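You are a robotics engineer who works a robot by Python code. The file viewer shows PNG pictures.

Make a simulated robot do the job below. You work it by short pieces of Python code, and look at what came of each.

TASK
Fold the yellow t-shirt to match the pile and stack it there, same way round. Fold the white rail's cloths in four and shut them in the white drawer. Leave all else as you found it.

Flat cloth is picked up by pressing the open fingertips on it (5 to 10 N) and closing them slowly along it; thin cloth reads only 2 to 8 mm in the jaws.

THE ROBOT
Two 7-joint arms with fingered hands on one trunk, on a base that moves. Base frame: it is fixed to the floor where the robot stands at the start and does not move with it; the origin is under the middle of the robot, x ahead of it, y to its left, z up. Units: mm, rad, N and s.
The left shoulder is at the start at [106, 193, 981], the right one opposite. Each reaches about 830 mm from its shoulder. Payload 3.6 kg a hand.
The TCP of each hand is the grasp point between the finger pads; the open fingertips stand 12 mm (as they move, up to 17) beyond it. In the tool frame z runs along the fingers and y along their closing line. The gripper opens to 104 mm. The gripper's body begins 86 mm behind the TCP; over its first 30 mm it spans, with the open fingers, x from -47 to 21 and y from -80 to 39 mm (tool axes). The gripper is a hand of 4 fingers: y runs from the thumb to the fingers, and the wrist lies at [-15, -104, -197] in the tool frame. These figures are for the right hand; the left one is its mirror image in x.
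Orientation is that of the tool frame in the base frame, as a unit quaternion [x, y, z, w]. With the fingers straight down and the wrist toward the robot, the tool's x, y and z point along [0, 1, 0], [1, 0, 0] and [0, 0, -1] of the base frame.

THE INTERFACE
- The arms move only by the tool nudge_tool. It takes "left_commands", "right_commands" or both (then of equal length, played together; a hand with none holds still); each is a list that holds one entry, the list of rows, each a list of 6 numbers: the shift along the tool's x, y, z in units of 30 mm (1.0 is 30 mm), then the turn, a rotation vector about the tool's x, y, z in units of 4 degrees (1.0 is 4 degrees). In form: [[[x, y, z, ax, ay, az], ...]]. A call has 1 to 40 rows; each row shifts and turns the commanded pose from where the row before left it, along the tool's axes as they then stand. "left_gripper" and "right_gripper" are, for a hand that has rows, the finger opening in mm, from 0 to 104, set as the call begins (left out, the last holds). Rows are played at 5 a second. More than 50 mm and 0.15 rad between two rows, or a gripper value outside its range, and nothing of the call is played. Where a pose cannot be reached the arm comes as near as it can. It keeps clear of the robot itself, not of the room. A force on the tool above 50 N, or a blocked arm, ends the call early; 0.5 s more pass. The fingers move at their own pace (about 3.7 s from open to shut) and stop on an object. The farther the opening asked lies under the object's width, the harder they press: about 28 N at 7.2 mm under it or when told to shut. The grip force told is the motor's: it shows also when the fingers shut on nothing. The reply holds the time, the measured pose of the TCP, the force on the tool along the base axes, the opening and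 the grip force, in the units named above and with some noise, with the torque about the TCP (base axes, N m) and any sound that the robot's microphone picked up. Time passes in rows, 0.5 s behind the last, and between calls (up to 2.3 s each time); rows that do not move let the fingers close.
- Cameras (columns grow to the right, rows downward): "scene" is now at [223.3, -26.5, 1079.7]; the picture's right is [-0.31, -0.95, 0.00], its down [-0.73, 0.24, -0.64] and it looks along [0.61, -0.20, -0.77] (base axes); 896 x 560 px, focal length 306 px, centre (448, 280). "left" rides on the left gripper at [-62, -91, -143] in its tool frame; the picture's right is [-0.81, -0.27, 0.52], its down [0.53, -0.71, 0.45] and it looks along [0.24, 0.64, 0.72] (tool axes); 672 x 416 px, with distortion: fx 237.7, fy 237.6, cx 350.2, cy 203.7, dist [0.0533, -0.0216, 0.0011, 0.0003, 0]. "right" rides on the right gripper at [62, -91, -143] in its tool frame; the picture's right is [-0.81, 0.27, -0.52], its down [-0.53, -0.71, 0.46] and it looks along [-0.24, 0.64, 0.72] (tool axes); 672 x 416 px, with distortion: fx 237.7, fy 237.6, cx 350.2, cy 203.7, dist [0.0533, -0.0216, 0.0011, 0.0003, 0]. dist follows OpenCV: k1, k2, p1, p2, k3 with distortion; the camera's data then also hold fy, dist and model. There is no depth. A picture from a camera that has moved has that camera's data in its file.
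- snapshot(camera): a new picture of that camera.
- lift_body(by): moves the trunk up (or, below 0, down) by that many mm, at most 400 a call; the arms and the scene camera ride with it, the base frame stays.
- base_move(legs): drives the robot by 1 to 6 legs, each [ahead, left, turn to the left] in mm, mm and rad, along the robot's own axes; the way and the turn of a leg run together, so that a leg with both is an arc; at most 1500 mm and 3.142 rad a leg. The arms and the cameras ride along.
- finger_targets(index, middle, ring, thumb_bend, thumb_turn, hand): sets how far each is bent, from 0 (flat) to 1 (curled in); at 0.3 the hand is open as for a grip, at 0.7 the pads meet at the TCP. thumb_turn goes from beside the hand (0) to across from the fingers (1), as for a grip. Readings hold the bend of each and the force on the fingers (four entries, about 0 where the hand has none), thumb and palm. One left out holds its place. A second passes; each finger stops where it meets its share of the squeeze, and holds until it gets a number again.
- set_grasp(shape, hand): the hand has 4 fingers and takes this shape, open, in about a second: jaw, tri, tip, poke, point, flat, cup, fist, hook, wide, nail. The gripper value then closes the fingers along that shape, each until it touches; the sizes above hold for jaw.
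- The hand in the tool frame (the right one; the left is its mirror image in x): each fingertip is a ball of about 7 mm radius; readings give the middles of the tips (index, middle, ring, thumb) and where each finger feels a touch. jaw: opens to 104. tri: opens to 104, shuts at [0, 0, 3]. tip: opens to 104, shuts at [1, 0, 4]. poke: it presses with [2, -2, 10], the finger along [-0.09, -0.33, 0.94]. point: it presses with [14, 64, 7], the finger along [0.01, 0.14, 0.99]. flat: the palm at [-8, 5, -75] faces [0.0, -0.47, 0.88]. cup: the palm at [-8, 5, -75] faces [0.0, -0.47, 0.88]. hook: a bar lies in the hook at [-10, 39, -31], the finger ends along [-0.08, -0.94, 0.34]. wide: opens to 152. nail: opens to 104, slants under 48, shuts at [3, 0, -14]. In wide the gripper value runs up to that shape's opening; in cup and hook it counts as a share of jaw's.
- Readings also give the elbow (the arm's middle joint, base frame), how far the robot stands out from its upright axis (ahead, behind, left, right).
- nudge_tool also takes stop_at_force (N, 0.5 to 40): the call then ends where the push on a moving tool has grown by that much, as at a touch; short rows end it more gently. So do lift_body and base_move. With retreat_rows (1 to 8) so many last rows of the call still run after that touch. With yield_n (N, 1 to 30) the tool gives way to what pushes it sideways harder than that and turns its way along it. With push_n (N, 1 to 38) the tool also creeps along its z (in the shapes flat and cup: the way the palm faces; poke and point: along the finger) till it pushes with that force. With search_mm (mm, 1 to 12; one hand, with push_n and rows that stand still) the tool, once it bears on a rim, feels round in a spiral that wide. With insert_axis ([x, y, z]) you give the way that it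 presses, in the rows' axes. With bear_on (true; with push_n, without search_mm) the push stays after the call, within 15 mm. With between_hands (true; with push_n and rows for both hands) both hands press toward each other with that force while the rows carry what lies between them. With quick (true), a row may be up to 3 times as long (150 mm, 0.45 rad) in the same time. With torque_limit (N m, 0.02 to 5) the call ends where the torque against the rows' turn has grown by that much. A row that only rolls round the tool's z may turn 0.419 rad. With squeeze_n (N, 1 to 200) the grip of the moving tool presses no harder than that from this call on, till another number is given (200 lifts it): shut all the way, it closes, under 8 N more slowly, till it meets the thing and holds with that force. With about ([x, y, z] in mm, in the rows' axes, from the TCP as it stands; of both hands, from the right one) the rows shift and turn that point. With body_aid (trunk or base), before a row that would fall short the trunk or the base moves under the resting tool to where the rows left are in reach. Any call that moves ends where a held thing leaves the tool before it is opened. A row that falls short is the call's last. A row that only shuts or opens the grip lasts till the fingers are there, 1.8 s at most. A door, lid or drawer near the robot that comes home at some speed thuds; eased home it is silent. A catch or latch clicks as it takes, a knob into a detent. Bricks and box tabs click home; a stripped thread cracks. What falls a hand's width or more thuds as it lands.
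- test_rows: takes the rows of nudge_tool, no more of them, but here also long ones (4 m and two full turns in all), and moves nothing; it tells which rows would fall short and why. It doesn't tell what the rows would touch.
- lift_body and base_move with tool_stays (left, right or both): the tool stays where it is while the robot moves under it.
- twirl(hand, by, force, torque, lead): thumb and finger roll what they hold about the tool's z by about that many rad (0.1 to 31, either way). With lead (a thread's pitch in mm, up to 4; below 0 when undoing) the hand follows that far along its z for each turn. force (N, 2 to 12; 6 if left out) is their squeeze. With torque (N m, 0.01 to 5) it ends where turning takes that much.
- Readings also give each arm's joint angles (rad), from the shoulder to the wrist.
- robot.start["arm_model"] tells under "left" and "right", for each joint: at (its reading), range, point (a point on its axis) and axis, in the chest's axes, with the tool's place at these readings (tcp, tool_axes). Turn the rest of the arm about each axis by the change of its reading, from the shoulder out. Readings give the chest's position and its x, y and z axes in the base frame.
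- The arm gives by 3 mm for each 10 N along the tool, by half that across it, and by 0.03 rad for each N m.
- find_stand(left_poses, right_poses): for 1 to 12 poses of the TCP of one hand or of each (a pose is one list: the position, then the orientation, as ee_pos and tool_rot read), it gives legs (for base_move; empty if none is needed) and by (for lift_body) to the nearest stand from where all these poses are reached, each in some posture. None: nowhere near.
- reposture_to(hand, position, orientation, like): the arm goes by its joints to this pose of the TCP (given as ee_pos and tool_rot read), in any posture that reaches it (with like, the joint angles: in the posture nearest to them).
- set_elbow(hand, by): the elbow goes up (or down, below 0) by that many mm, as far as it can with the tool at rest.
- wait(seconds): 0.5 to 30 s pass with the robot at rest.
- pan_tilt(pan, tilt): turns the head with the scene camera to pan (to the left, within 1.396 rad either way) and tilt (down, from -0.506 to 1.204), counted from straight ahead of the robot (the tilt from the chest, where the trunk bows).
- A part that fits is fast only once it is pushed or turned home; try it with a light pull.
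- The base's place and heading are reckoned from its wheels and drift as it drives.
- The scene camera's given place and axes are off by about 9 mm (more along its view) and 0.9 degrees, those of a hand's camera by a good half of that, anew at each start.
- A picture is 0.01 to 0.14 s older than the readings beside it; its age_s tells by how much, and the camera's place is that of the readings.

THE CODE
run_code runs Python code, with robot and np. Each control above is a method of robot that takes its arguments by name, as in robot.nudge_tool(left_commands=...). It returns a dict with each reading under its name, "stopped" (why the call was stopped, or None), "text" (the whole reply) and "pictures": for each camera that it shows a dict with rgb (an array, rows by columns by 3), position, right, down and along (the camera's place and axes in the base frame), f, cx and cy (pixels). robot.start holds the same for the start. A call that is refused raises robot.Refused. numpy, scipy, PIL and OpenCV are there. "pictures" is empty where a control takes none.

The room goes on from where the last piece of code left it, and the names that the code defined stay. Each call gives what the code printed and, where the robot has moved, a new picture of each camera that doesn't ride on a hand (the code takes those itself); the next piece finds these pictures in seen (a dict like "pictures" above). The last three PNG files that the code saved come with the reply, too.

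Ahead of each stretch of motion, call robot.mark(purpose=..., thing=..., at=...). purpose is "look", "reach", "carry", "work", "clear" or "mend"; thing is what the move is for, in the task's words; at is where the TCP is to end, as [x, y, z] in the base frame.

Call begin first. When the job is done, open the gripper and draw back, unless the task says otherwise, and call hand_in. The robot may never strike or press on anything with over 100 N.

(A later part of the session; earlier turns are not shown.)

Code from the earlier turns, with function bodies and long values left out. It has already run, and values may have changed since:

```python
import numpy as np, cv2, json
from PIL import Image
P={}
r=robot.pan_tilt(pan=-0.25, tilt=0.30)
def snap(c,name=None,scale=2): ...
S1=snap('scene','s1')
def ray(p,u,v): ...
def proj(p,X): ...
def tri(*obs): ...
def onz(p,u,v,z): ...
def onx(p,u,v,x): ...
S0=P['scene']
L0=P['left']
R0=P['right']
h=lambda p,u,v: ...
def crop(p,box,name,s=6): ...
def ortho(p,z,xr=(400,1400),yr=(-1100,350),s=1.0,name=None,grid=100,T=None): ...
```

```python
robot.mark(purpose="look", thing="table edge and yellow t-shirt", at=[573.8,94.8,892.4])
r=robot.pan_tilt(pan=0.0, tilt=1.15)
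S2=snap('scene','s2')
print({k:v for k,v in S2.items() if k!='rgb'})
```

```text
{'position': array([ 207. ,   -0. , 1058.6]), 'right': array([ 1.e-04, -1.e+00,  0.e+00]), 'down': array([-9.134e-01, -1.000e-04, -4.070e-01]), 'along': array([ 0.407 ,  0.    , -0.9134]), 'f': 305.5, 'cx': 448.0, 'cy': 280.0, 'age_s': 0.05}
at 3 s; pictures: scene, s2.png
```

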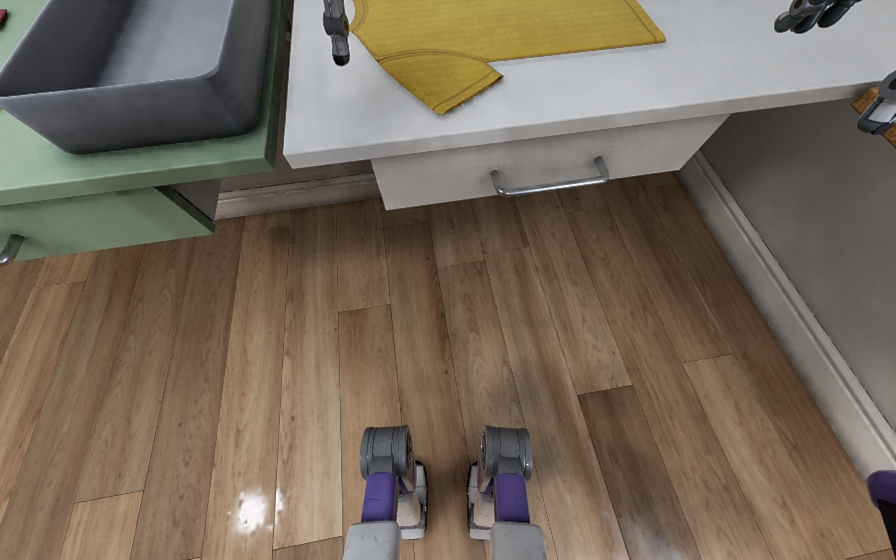

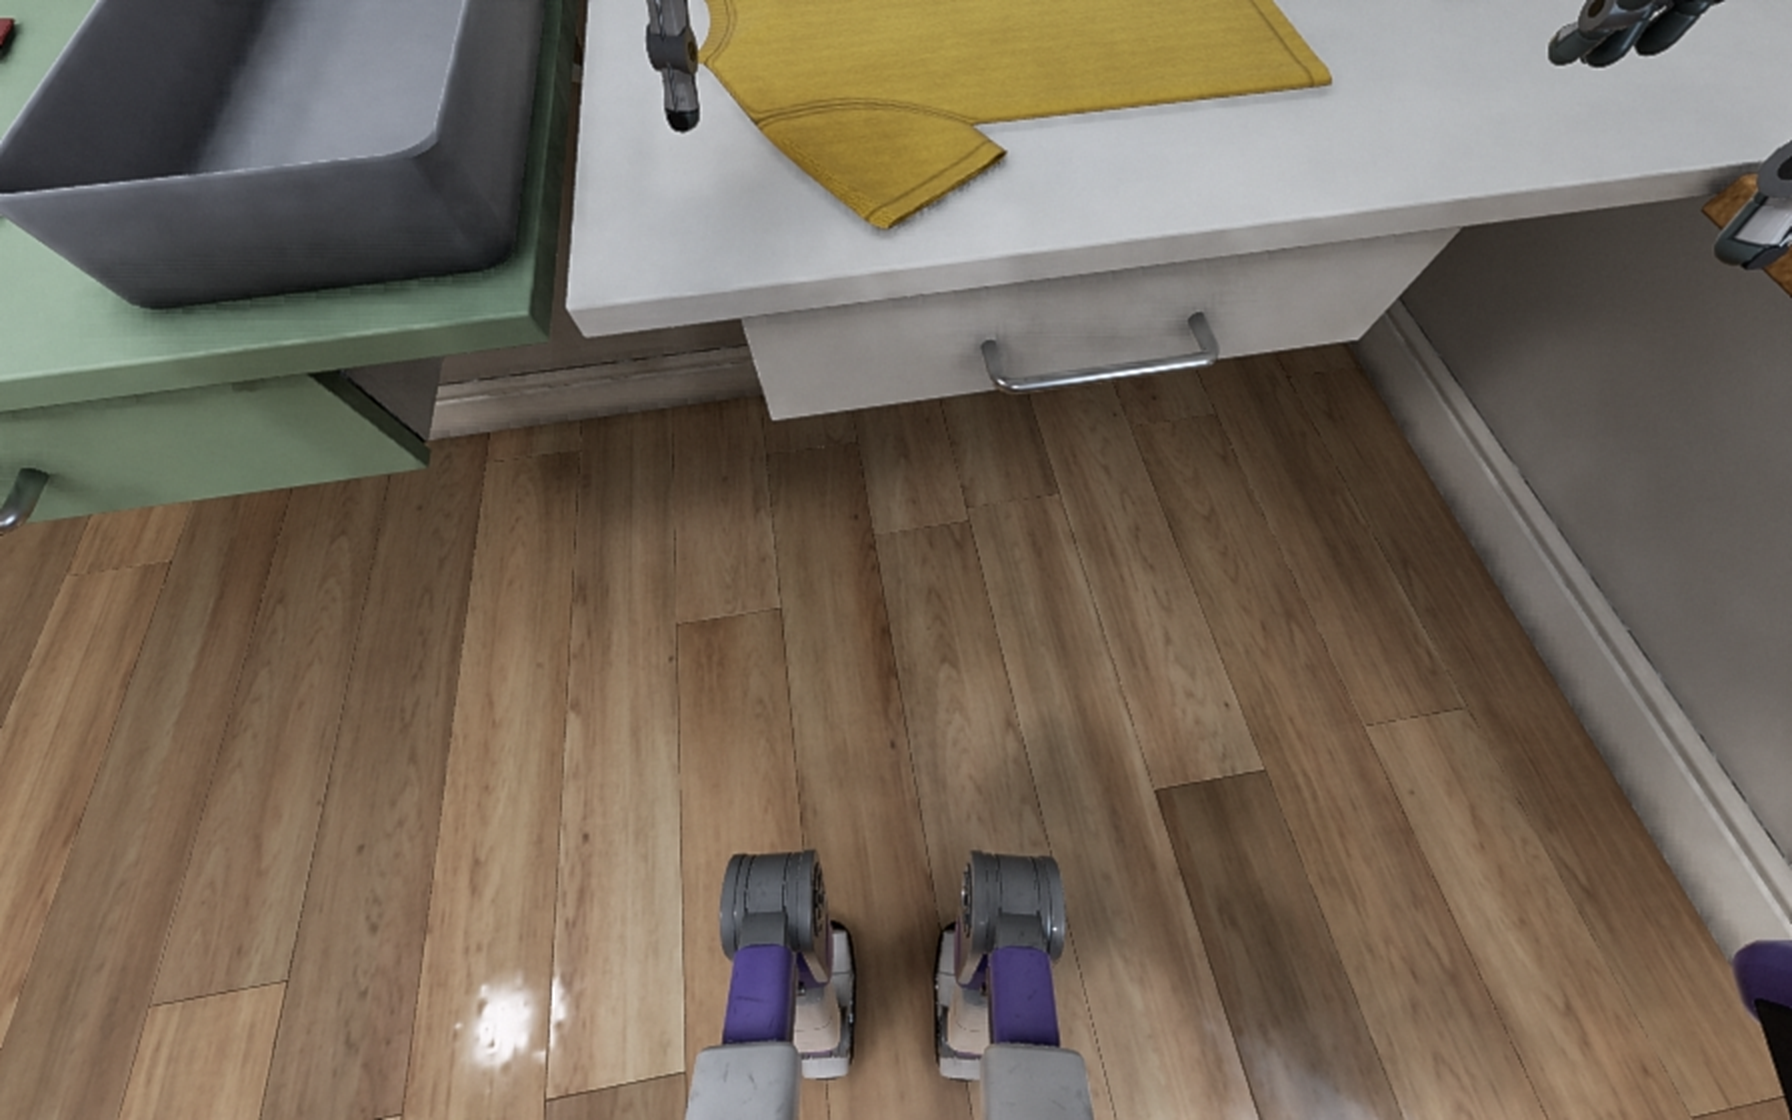

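```python
from scipy.spatial.transform import Rotation as Rot, Slerp
from scipy.optimize import least_squares
AM=robot.start['arm_model']
def fk_chest(hand,q):
    m=AM[hand];R=np.eye(3);t=np.zeros(3);pts=[];axs=[]
    for i in range(7):
        a=np.array(m['axis'][i]);a=a/np.linalg.norm(a);p=np.array(m['point'][i])
        pts.append(R@p+t);axs.append(R@a)
        Ri=Rot.from_rotvec(a*(q[i]-m['at'][i])).as_matrix()
        t=t+R@(p-Ri@p);R=R@Ri
    A=Rot.from_matrix(np.array(m['tool_axes']).T).as_matrix()
    return R@np.array(m['tcp'])+t,R@A,np.array(pts),np.array(axs)
def chest(r): return np.array(r['chest position']),np.array(r['chest axes']).T
def fk(hand,q,ch):
    p,R,pts,ax=fk_chest(hand,q);c,C=ch
    return C@p+c,C@R,pts@C.T+c,ax@C.T
def ik(hand,p,R,q0,ch,w=0.5,margin=0.05):
    rg=np.array(AM[hand]['range']);lo=rg[:,0]+margin;hi=rg[:,1]-margin
    q0=np.clip(q0,lo+1e-6,hi-1e-6)
    def f(q):
        pp,RR,_,_=fk(hand,q,ch)
        return np.r_[pp-p,200*Rot.from_matrix(RR@R.T).as_rotvec(),w*(q-q0)]
    s=least_squares(f,q0,bounds=(lo,hi),max_nfev=60)
    e=f(s.x);return s.x,np.linalg.norm(e[:3]),np.linalg.norm(e[3:6])/200
last=r
for hd in ['left','right']:
    print(fk(hd,last[hd+'_joint angles'],chest(last))[0],last[hd+'_ee_pos'])
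    print(fk(hd,last[hd+'_joint angles'],chest(last))[2].round())
TH=np.radians(9.5)
Rt=Rot.from_euler('z',TH).as_matrix()
def W(U,V,z): return Rt@np.array([U,V,z],float)
def Tb(p): return (Rt.T@np.array(p,float)).round(1)
RD=np.array([[0,1,0],[1,0,0],[0,0,-1.]]).T
def ori(yaw=0,pitch=0,roll=0):
    # yaw about vertical (deg, table frame), pitch>0: fingers lean along tool +y; roll about closing axis
    return Rt@Rot.from_euler('z',yaw,degrees=True).as_matrix()@RD@Rot.from_euler('x',-pitch,degrees=True).as_matrix()@Rot.from_euler('y',roll,degrees=True).as_matrix()
def pose(p,R): return list(map(float,p))+list(map(float,Rot.from_matrix(R).as_quat()))
print(ori(0,30,0).round(2))
Lp=[pose(W(570,-100,808),ori()),pose(W(1050,-100,808),ori())]
Rp=[pose(W(660,-400,808),ori()),pose(W(960,-400,808),ori())]
print(robot.find_stand(left_poses=Lp,right_poses=Rp))
```

```text
[573.5941803   94.44466069 892.89420389] [573.8, 94.8, 892.4]
[[ 106.  125.  981.]
 [ 106.  193.  981.]
 [ 180.  250.  980.]
 [ 370.  362.  987.]
 [ 420.  287. 1022.]
 [ 469.  110. 1090.]
 [ 503.  110. 1046.]]
[ 452.86189261 -289.39802062  919.02484668] [452.7, -289.5, 919.2]
[[ 106. -125.  981.]
 [ 106. -193.  981.]
 [ 100. -278. 1018.]
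 [ 114. -477. 1113.]
 [ 201. -435. 1124.]
 [ 348. -306. 1116.]
 [ 382. -306. 1072.]]
[[-0.17  0.85  0.49]
 [ 0.99  0.14  0.08]
 [ 0.    0.5  -0.87]]
{'stopped': None, 'text': 'legs: [[525.0, -375.0, 0.0]]\nby: 200.0', 'legs': [[525.0, -375.0, 0.0]], 'by': 200.0, 'pictures': {}}
at 3 s; pictures: scene
```

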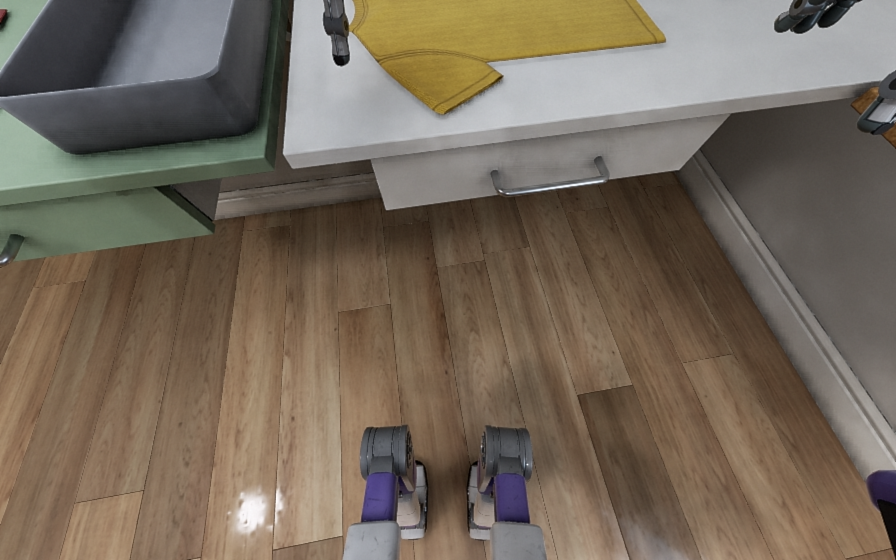

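```python
ch=chest(last)
def oriB(yaw=0,pitch=0,roll=0): return Rt.T@ori(yaw,pitch,roll)
for yaw in [0,-45,-90]:
  for y in [100,200]:
    q=np.array(last['left_joint angles']);out=[]
    for x in range(350,900,50):
        q,ep,er=ik('left',np.array([x,y,808.]),oriB(yaw),q,ch)
        out.append((x,round(ep),round(er,2)))
    print(yaw,y,out)
def rows_from(p0,R0,wps):
    rows=[];p=np.array(p0,float);R=R0
    for pn,Rn in wps:
        d=R.T@(np.array(pn)-p)/30;a=Rot.from_matrix(R.T@Rn).as_rotvec()/np.radians(4)
        rows.append([float(x) for x in np.r_[d,a]]);p=np.array(pn,float);R=Rn
    return rows
def cur(r,hd): return np.array(r[hd+'_ee_pos'],float),Rot.from_quat(r[hd+'_tool_rot']).as_matrix()
p0,R0_=cur(last,'left')
rows=rows_from(p0,R0_,[(np.array([x,150,808.]),oriB()) for x in range(600,880,20)])
print(robot.test_rows(left_commands=[rows])['text'])
for x in [700,750,780,800,850]:
    print(x,robot.find_stand(left_poses=[pose([x,150,808],oriB())])['text'])
for x in [200,250,300,350]:
    print(x,robot.find_stand(left_poses=[pose([x,150,808],oriB())])['text'])
```

```text
0 100 [(350, 42, np.float64(0.24)), (400, 23, np.float64(0.12)), (450, 1, np.float64(0.01)), (500, 0, np.float64(0.0)), (550, 0, np.float64(0.0)), (600, 0, np.float64(0.0)), (650, 0, np.float64(0.0)), (700, 0, np.float64(0.0)), (750, 0, np.float64(0.0)), (800, 0, np.float64(0.0)), (850, 22, np.float64(0.1))]
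0 200 [(350, 50, np.float64(0.28)), (400, 29, np.float64(0.16)), (450, 6, np.float64(0.03)), (500, 0, np.float64(0.0)), (550, 0, np.float64(0.0)), (600, 0, np.float64(0.0)), (650, 0, np.float64(0.0)), (700, 0, np.float64(0.0)), (750, 0, np.float64(0.0)), (800, 0, np.float64(0.0)), (850, 20, np.float64(0.09))]
-45 100 [(350, 32, np.float64(0.18)), (400, 10, np.float64(0.06)), (450, 0, np.float64(0.0)), (500, 0, np.float64(0.0)), (550, 0, np.float64(0.0)), (600, 0, np.float64(0.0)), (650, 0, np.float64(0.0)), (700, 0, np.float64(0.0)), (750, 0, np.float64(0.0)), (800, 13, np.float64(0.07)), (850, 39, np.float64(0.19))]
-45 200 [(350, 23, np.float64(0.13)), (400, 3, np.float64(0.01)), (450, 0, np.float64(0.0)), (500, 0, np.float64(0.0)), (550, 0, np.float64(0.0)), (600, 0, np.float64(0.0)), (650, 0, np.float64(0.0)), (700, 0, np.float64(0.0)), (750, 14, np.float64(0.07)), (800, 40, np.float64(0.19)), (850, 68, np.float64(0.3))]
-90 100 [(350, 0, np.float64(0.0)), (400, 0, np.float64(0.0)), (450, 0, np.float64(0.0)), (500, 0, np.float64(0.0)), (550, 0, np.float64(0.0)), (600, 0, np.float64(0.0)), (650, 0, np.float64(0.0)), (700, 3, np.float64(0.02)), (750, 25, np.float64(0.14)), (800, 48, np.float64(0.26)), (850, 72, np.float64(0.38))]
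-90 200 [(350, 0, np.float64(0.0)), (400, 0, np.float64(0.0)), (450, 0, np.float64(0.0)), (500, 0, np.float64(0.0)), (550, 0, np.float64(0.0)), (600, 0, np.float64(0.0)), (650, 0, np.float64(0.0)), (700, 8, np.float64(0.04)), (750, 30, np.float64(0.17)), (800, 52, np.float64(0.29)), (850, 75, np.float64(0.41))]
left hand would fall short: row 12, 13, 14 (row 12: the arm is stretched; short by 8.0 mm and 0.0 rad; no clear posture reaches the last pose from here; it does with the base 100.0 mm ahead and 0.0 to the left; with body_aid the robot looks for a place from which the rows are in reach)
left fingertips at the last pose, as now bent (base frame): [[918.0, 145.0, 805.0], [919.0, 162.0, 804.0], [920.0, 179.0, 808.0], [801.0, 150.0, 806.0]]
700 legs: []
by: -100.0
750 legs: [[75.0, 0.0, 0.0]]
by: 0.0
780 legs: [[75.0, 0.0, 0.0]]
by: -100.0
800 legs: [[150.0, 0.0, 0.0]]
by: 0.0
850 legs: [[150.0, 0.0, 0.0]]
by: -100.0
200 legs: []
by: 300.0
250 legs: []
by: 300.0
300 legs: [[-150.0, 0.0, 0.0]]
by: 0.0
350 legs: []
by: -200.0
at 3 s; pictures: scene
```

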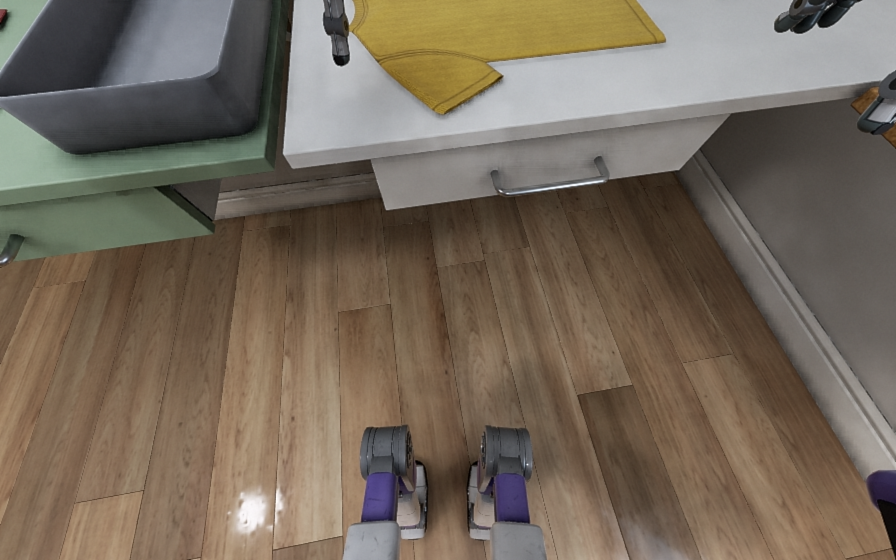

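```python
def show(r,hs=('left','right')):
    global last
    last=r
    print('stopped:',r['stopped'],'t',r['time'])
    for hd in hs:
        print(hd,'T',Tb(r[hd+'_ee_pos']),'F',r[hd+'_contact_force'],'open',r[hd+'_opening'],'grip',r[hd+'_grasp_force'],'ff',r[hd+'_finger forces'],'elbow',Tb(r[hd+'_elbow']),'q',r[hd+'_joint angles'])
    for l in r['text'].split('\n'):
        if not l.startswith(('left_','right_','time')): print('  ',l)
robot.mark(purpose="reach", thing="yellow t-shirt", at=[573.8,94.8,1092.4])
r=robot.lift_body(by=200)
show(r)
S3=snap('scene');L3=snap('left','l3');R3=snap('right','r3');r3=r
print({k:v for k,v in S3.items() if k!='rgb'})
```

```text
stopped: None t 5.9
left T [ 581.5   -1.3 1090.7] F [-0.2, 0.3, 0.0] open 103.7 grip 0.1 ff [0.0, 0.1, 0.0, 0.1, 0.0, 0.0] elbow [ 398.3  247.7 1114. ] q [1.763, 0.452, -0.803, 1.775, 0.789, -1.88, 0.862]
right T [ 399.  -360.6 1118.2] F [0.0, 0.1, -0.4] open 103.7 grip 0.1 ff [0.0, 0.0, 0.0, 0.0, 0.0, 0.0] elbow [  28.  -475.1 1329. ] q [0.415, 2.061, 0.302, 2.169, 1.644, -0.984, 0.827]
   trunk travel left (down, up): [-410.0, 127.0]
   robot x, y, heading: [-2.4, -0.3, -0.0]
   stands out: [650.0, 260.0, 380.0, 540.0]
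   chest position: [50.8, 0.0, 1186.0]
   chest axes: [[0.8875, 0.0, -0.4607], [0.0, 1.0, 0.0], [0.4607, 0.0, 0.8875]]
   head pan, tilt: [0.0, 1.152]
{'position': array([ 156.8,   -0. , 1260.2]), 'right': array([ 1.e-04, -1.e+00,  0.e+00]), 'down': array([-9.135e-01, -1.000e-04, -4.069e-01]), 'along': array([ 4.069e-01,  1.000e-04, -9.135e-01]), 'f': 305.5, 'cx': 448.0, 'cy': 280.0, 'age_s': 0.036}
at 6 s; pictures: scene, l3.png, r3.png
```

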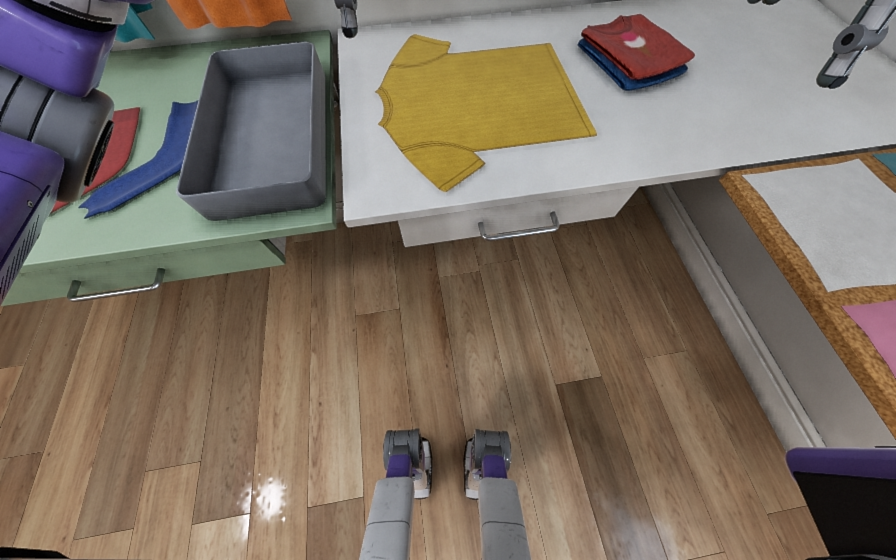

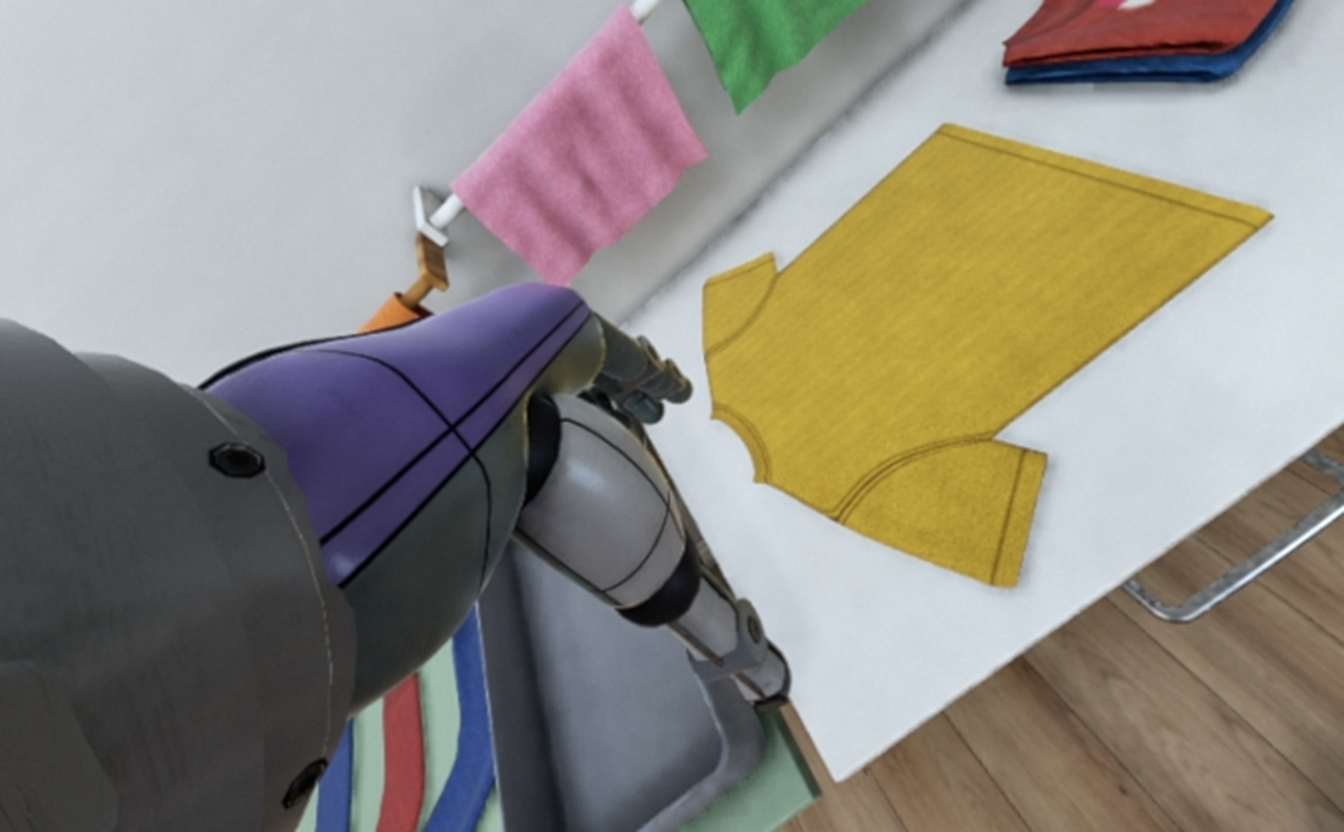

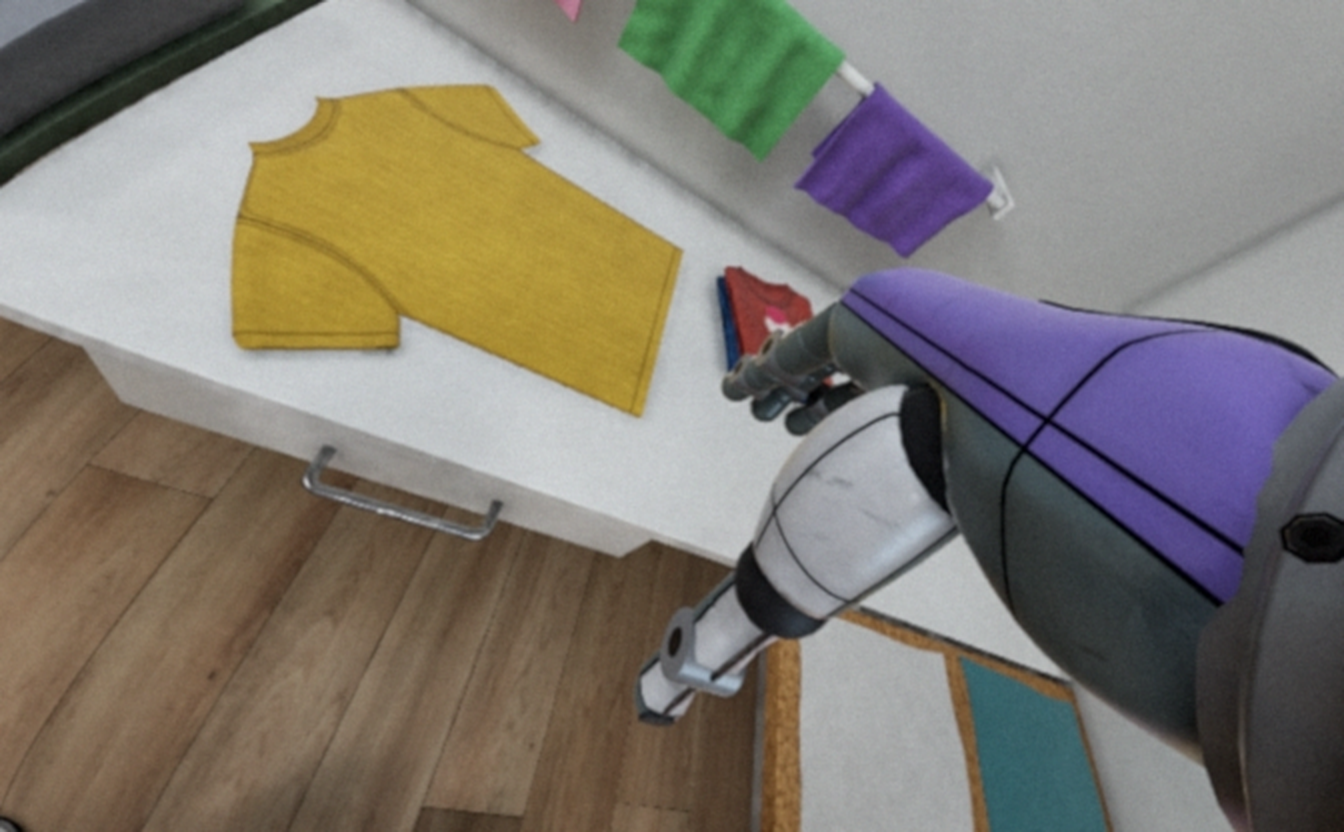

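```python
def tiles(items,name,half=14,s=8,cols=7):
    ims=[]
    for lab,p,u,v in items:
        M=np.array([[s,0,-(u-half)*s],[0,s,-(v-half)*s]],float)
        t=cv2.warpAffine(p['rgb'],M,(2*half*s,2*half*s),flags=cv2.INTER_CUBIC)
        c=half*s
        cv2.circle(t,(c,c),2,(255,0,0),-1)
        for k in (-10,-5,5,10):
            cv2.circle(t,(c+k*s,c),1,(0,0,255),-1);cv2.circle(t,(c,c+k*s),1,(0,0,255),-1)
        cv2.putText(t,lab,(2,12),0,0.45,(255,0,0),1);cv2.rectangle(t,(0,0),(t.shape[1]-1,t.shape[0]-1),(0,0,0),1)
        ims.append(t)
    while len(ims)%cols: ims.append(np.zeros_like(ims[0]))
    Image.fromarray(np.vstack([np.hstack(ims[i:i+cols]) for i in range(0,len(ims),cols)])).save(name+'.png')
PIC={'S0':S0,'S1':S1,'S2':S2,'S3':S3,'L0':L0,'L3':L3,'R0':R0,'R3':R3}
OB={
'nsl':{'S0':(792,406),'S1':(831,843),'S2':(1006,152),'S3':(970,327),'L0':(1053,299),'R0':(417,177),'L3':(1047,454),'R3':(399,347)},
'narm':{'S0':(762,388),'S1':(800,818),'S2':(975,124),'S3':(951,302),'L0':(968,292),'R0':(418,140),'L3':(995,438),'R3':(400,316)},
'nhem':{'S0':(1028,310),'S1':(1065,740),'S2':(1333,83),'S3':(1194,271),'R0':(738,318),'L3':(1274,215),'R3':(641,417)},
'fhem':{'S0':(873,191),'S1':(918,619),'S3':(1101,86),'R0':(759,141),'L3':(944,123),'R3':(683,250)},
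'fsl':{'S0':(661,214),'S1':(737,634),'S3':(900,83),'L0':(697,122),'L3':(772,252),'R3':(540,143)},
'neck':{'S0':(490,377),'S1':(548,792),'S3':(755,248),'L3':(753,482),'R3':(249,143)},
'tFL':{'S0':(371,640),'S2':(566,307),'S3':(688,442),'L3':(836,782)},
'dBR':{'S0':(1127,478),'S1':(1194,927),'S2':(1358,341),'S3':(1230,433),'R0':(699,511),'R3':(621,557)},
'dBL':{'S0':(627,681),'S2':(772,420),'S3':(810,494),'R0':(20,255),'R3':(123,403)},
'pinkBL':{'S1':(509,530),'L0':(391,149)},
'pinkBR':{'S0':(606,36),'S1':(722,517),'L3':(707,154),'R3':(575,22)},
'greenBL':{'S0':(656,21),'S1':(763,509),'L3':(738,114),'R3':(618,44)},
'greenBR':{'S0':(872,12),'S1':(923,501),'R3':(760,161)},
'purpBL':{'S0':(919,8),'S1':(959,499),'R0':(909,48),'R3':(795,186)},
'purpBR':{'S1':(1080,481),'R0':(1035,151),'R3':(906,257)},
}
OB={k:{n:(u/2-.25,v/2-.25) for n,(u,v) in d.items()} for k,d in OB.items()}
it=[(k+' '+n,PIC[n],u,v) for k,d in OB.items() for n,(u,v) in d.items()]
tiles(it[:40],'t1',half=12,s=7,cols=8);tiles(it[40:],'t2',half=12,s=7,cols=8)
def tips(r,hd):
    p,R=cur(r,hd);return np.array(r[hd+'_fingertips'])@R.T+p
it=[]
for n,rr in [('S0',robot.start),('S1',robot.start),('S2',robot.start),('S3',r3)]:
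    for hd in ['left','right']:
        T=tips(rr,hd)
        for j in (0,3):
            u,v=proj(PIC[n],T[j])[0]
            if 0<u<896 and 0<v<560: it.append((f'{n} {hd[0]}{j} {u:.0f},{v:.0f}',PIC[n],u,v))
for n,hd in [('L0','left'),('R0','right')]:
    T=tips(robot.start,hd)
    for j in (0,3):
        u,v=proj(PIC[n],T[j])[0];it.append((f'{n} {hd[0]}{j} {u:.0f},{v:.0f}',PIC[n],u,v))
TIPIT=it
tiles(it,'t3',half=20,s=6,cols=6)
```

```text
at 6 s; pictures: t1.png, t2.png, t3.png
```

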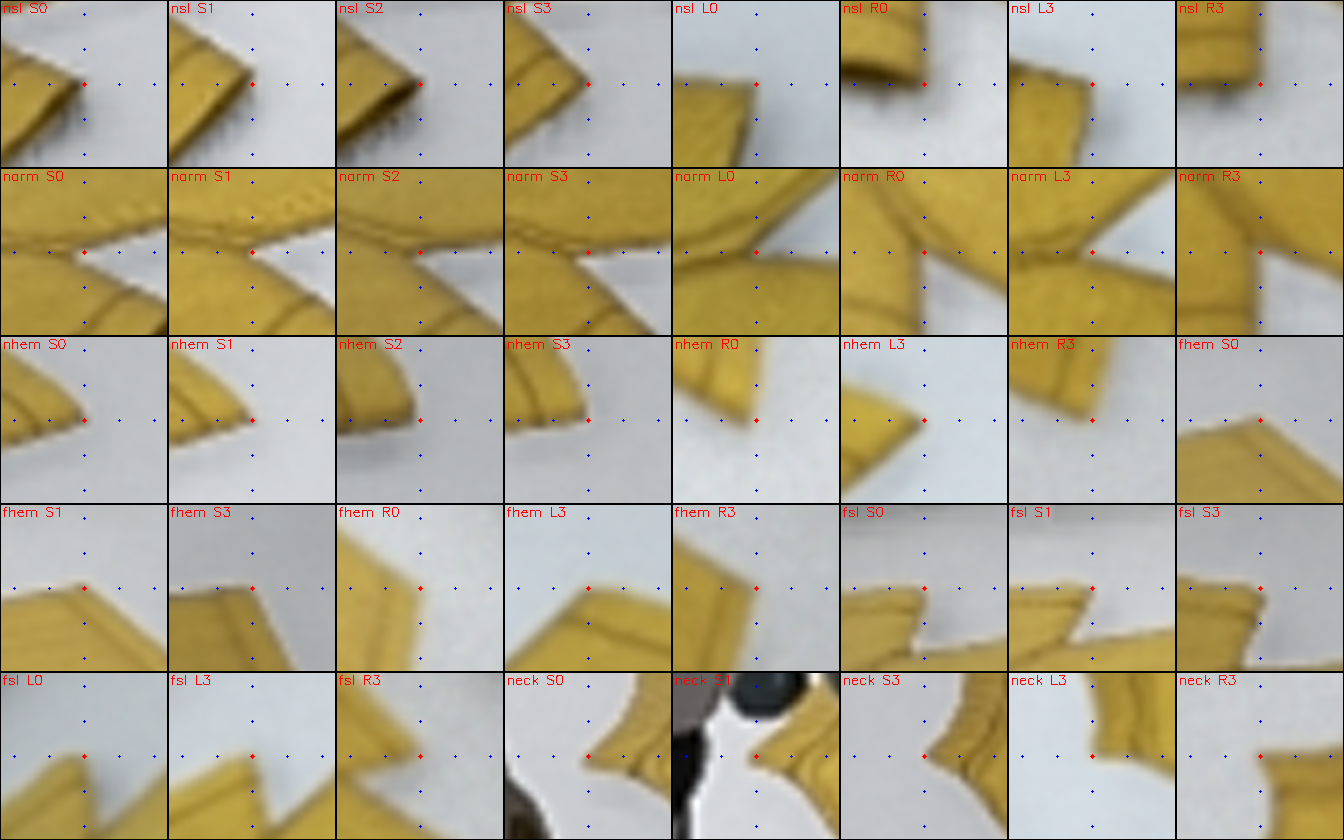

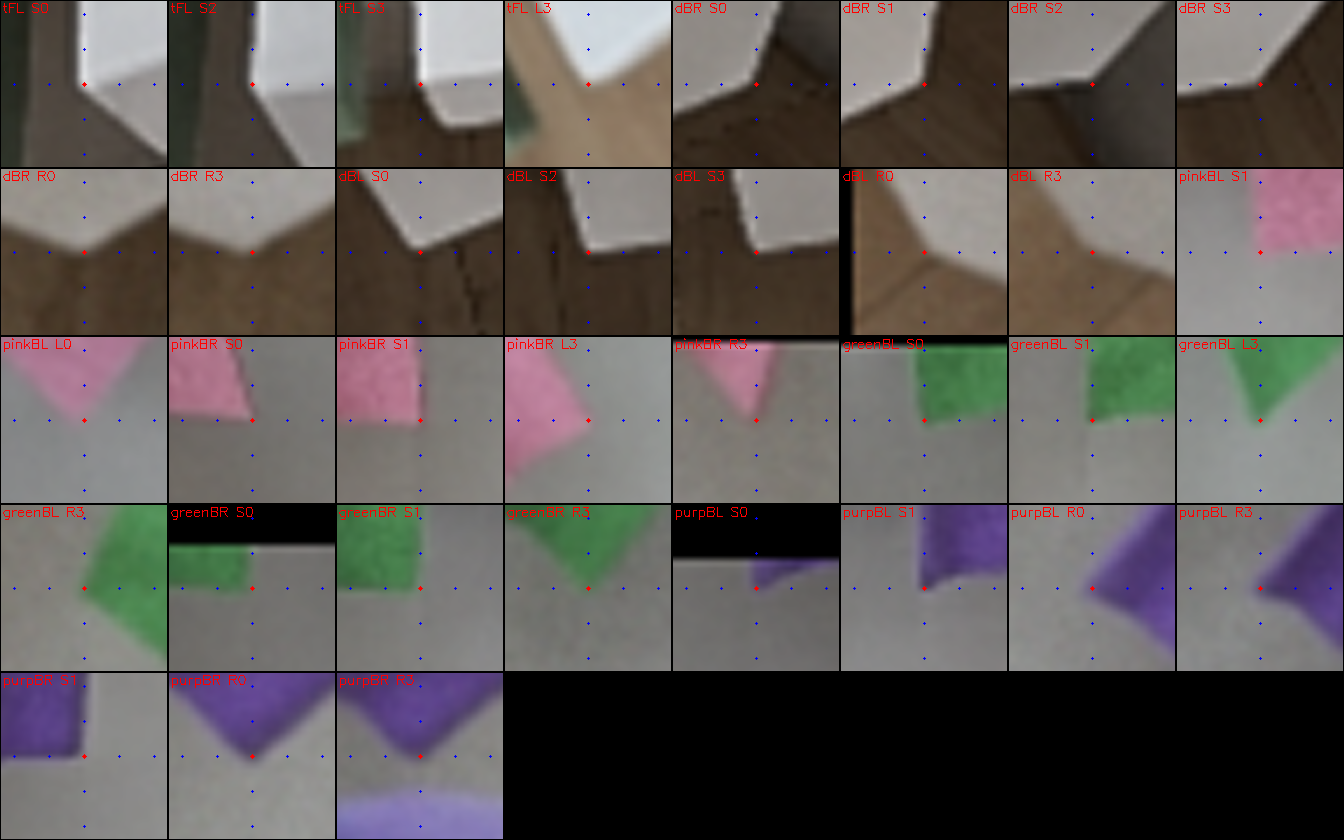

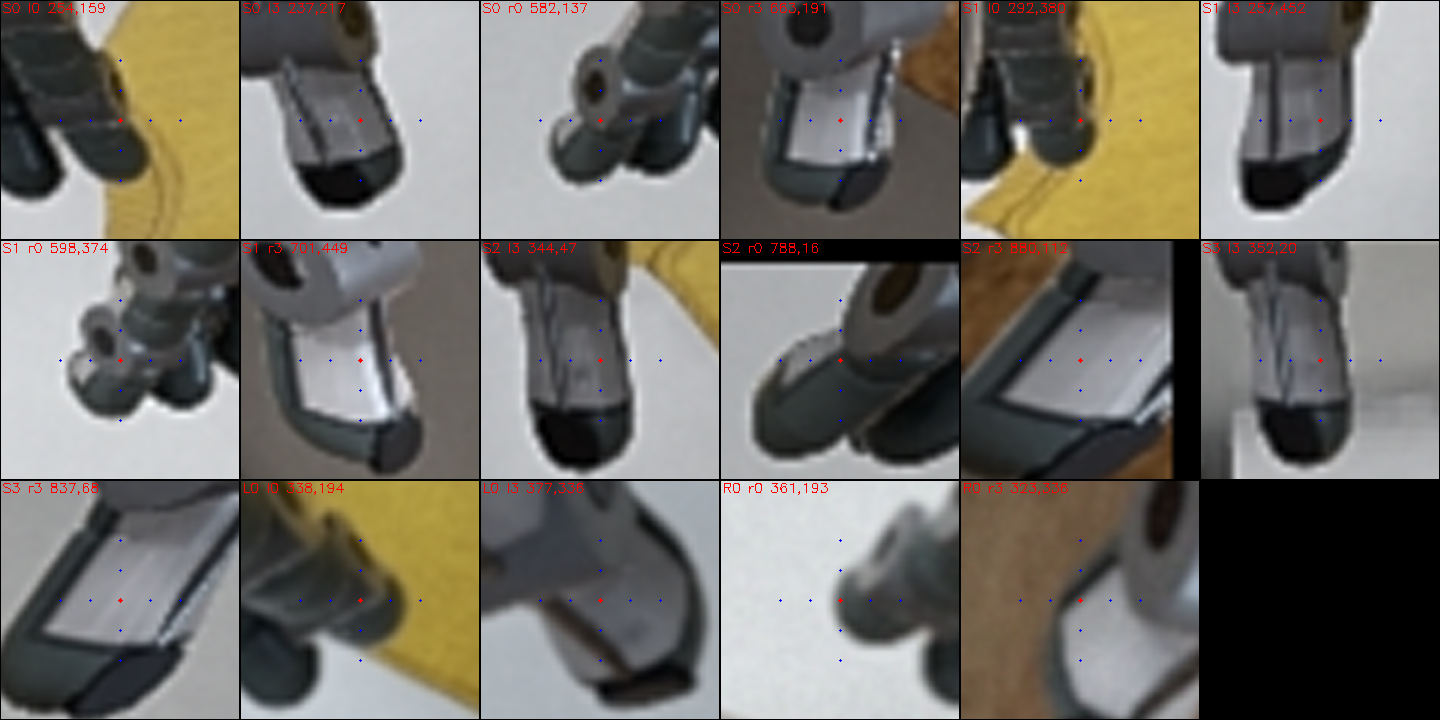

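```python
adj={('nsl','S1'):(0.3,-1.5),('nsl','S3'):(0,-0.7),('narm','S0'):(-2,0.7),('narm','S1'):(-1,0),('narm','S2'):(-1.2,0.6),('narm','S3'):(-1.8,0.8),('narm','L0'):(-1.2,0.5),('narm','L3'):(-1.5,0.8),('narm','R0'):(-0.3,0),('nhem','S2'):(-0.5,0.5),('nhem','R0'):(-0.7,0.7),('fhem','S0'):(0,-0.4),('fhem','S1'):(0,-0.4),('fhem','R0'):(0.4,0.5),('neck','S0'):(-0.5,0.7),('neck','S1'):(-0.4,0.3),('fsl','S3'):(0.7,0.5),('tFL','S0'):(-0.5,1),('tFL','S2'):(0,1.3),('tFL','S3'):(0,0.5),('dBR','S2'):(0,-0.6),('dBL','S0'):(-0.4,-0.3),('pinkBR','S1'):(0.2,0.7),('pinkBR','L3'):(0.3,1),('greenBL','S0'):(-0.3,0.7),('greenBR','S0'):(-0.7,0.4),('purpBR','S1'):(-0.5,0),('purpBR','R0'):(0,0.7),('purpBL','R0'):(-0.5,0.4)}
OB2={k:{n:tuple(np.array(uv)+np.array(adj.get((k,n),(0,0)))) for n,uv in d.items()} for k,d in OB.items()}
def corr(p,x):
    q=dict(p);C=np.array([p['right'],p['down'],p['along']]).T
    q['position']=np.array(p['position'])+C@x[:3]
    C2=C@Rot.from_rotvec(np.radians(x[3:6])).as_matrix()
    q['right'],q['down'],q['along']=C2.T
    return q
tipobs=[]
for n,hd,off in [('S0','left',(-0.3,5)),('S0','right',(-3.3,5.5)),('S1','left',(-3,2.3)),('S1','right',(-2.3,3.5)),('S2','right',(-8,10)),('L0','left',(-0.5,0)),('R0','right',(6.5,-0.5))]:
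    T=tips(robot.start,hd)[0];tipobs.append((n,T,proj(PIC[n],T)[0]+np.array(off)))
keys=list(OB2)
X0=np.array([tri(*[(PIC[n],*uv) for n,uv in OB2[k].items()])[0] for k in keys])
ci={'S':0,'L':1,'R':2}
def res(x):
    cam=x[:18].reshape(3,6);X=x[18:].reshape(-1,3);out=[]
    pc={n:corr(p,cam[ci[n[0]]]) for n,p in PIC.items()}
    for k,Xk in zip(keys,X):
        for n,uv in OB2[k].items(): out+=list((proj(pc[n],Xk)[0]-uv)/0.6)
    for n,T,uv in tipobs: out+=list((proj(pc[n],T)[0]-uv)/2.0)
    out+=list(cam[0]/[5,5,8,.55,.55,.55])+list(cam[1]/[3,3,4,.35,.35,.35])+list(cam[2]/[3,3,4,.35,.35,.35])
    zs=[X[keys.index(k)][2] for k in ['narm','nhem','fhem','neck']]
    out+=list((np.array(zs)-np.mean(zs))/1.5)
    return np.array(out)
s=least_squares(res,np.r_[np.zeros(18),X0.ravel()],loss='soft_l1')
CAL=s.x[:18].reshape(3,6);print(CAL.round(2),np.sqrt(np.mean(s.fun**2)))
for k,Xk in zip(keys,s.x[18:].reshape(-1,3)): print(k,Tb(Xk))
for n,T,uv in tipobs: print(n,(proj(corr(PIC[n],CAL[ci[n[0]]]),T)[0]-uv).round(1))
C={n:corr(p,CAL[ci[n[0]]]) for n,p in PIC.items()}
TT=lambda pts:pts@Rt.T
ortho(C['S3'],800,xr=(450,1200),yr=(-800,150),s=1.5,name='o0',T=TT,grid=50);
ortho(C['L3'],800,xr=(450,1200),yr=(-800,150),s=1.5,name='o1',T=TT,grid=50);
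ortho(C['R3'],800,xr=(450,1200),yr=(-800,150),s=1.5,name='o2',T=TT,grid=50);
```

```text
[[ 5.77 -4.78 -2.11  0.06 -0.34 -0.14]
 [-1.58  0.29 -2.83 -0.12  0.28  0.69]
 [-4.67  0.03  4.61 -0.28  0.19  0.04]] 0.5439985865081958
nsl [ 598.5 -176.2  805.3]
narm [ 634.  -160.5  802.6]
nhem [ 638.4 -423.4  802.3]
fhem [ 968.4 -422.7  802.6]
fsl [1005.6 -174.   806.3]
neck [748.3  27.2 802.8]
tFL [511.3 105.8 798.6]
dBR [ 520.7 -487.   663.8]
dBL [517.2  10.4 667.1]
pinkBL [1039.    67.5  966. ]
pinkBR [1021.4 -170.1  961. ]
greenBL [1029.4 -222.8  967. ]
greenBR [1019.1 -451.5  959.7]
purpBL [1025.7 -515.7  958.1]
purpBR [1024.6 -738.3  969.5]
S0 [-0.4 -0.1]
S0 [-0.  -0.2]
S1 [1.5 0.4]
S1 [-1.2  0.8]
S2 [ 2.6 -2.5]
L0 [ 1.1 -0.5]
R0 [-1.8 -1. ]
at 6 s; pictures: o0.png, o1.png, o2.png
```

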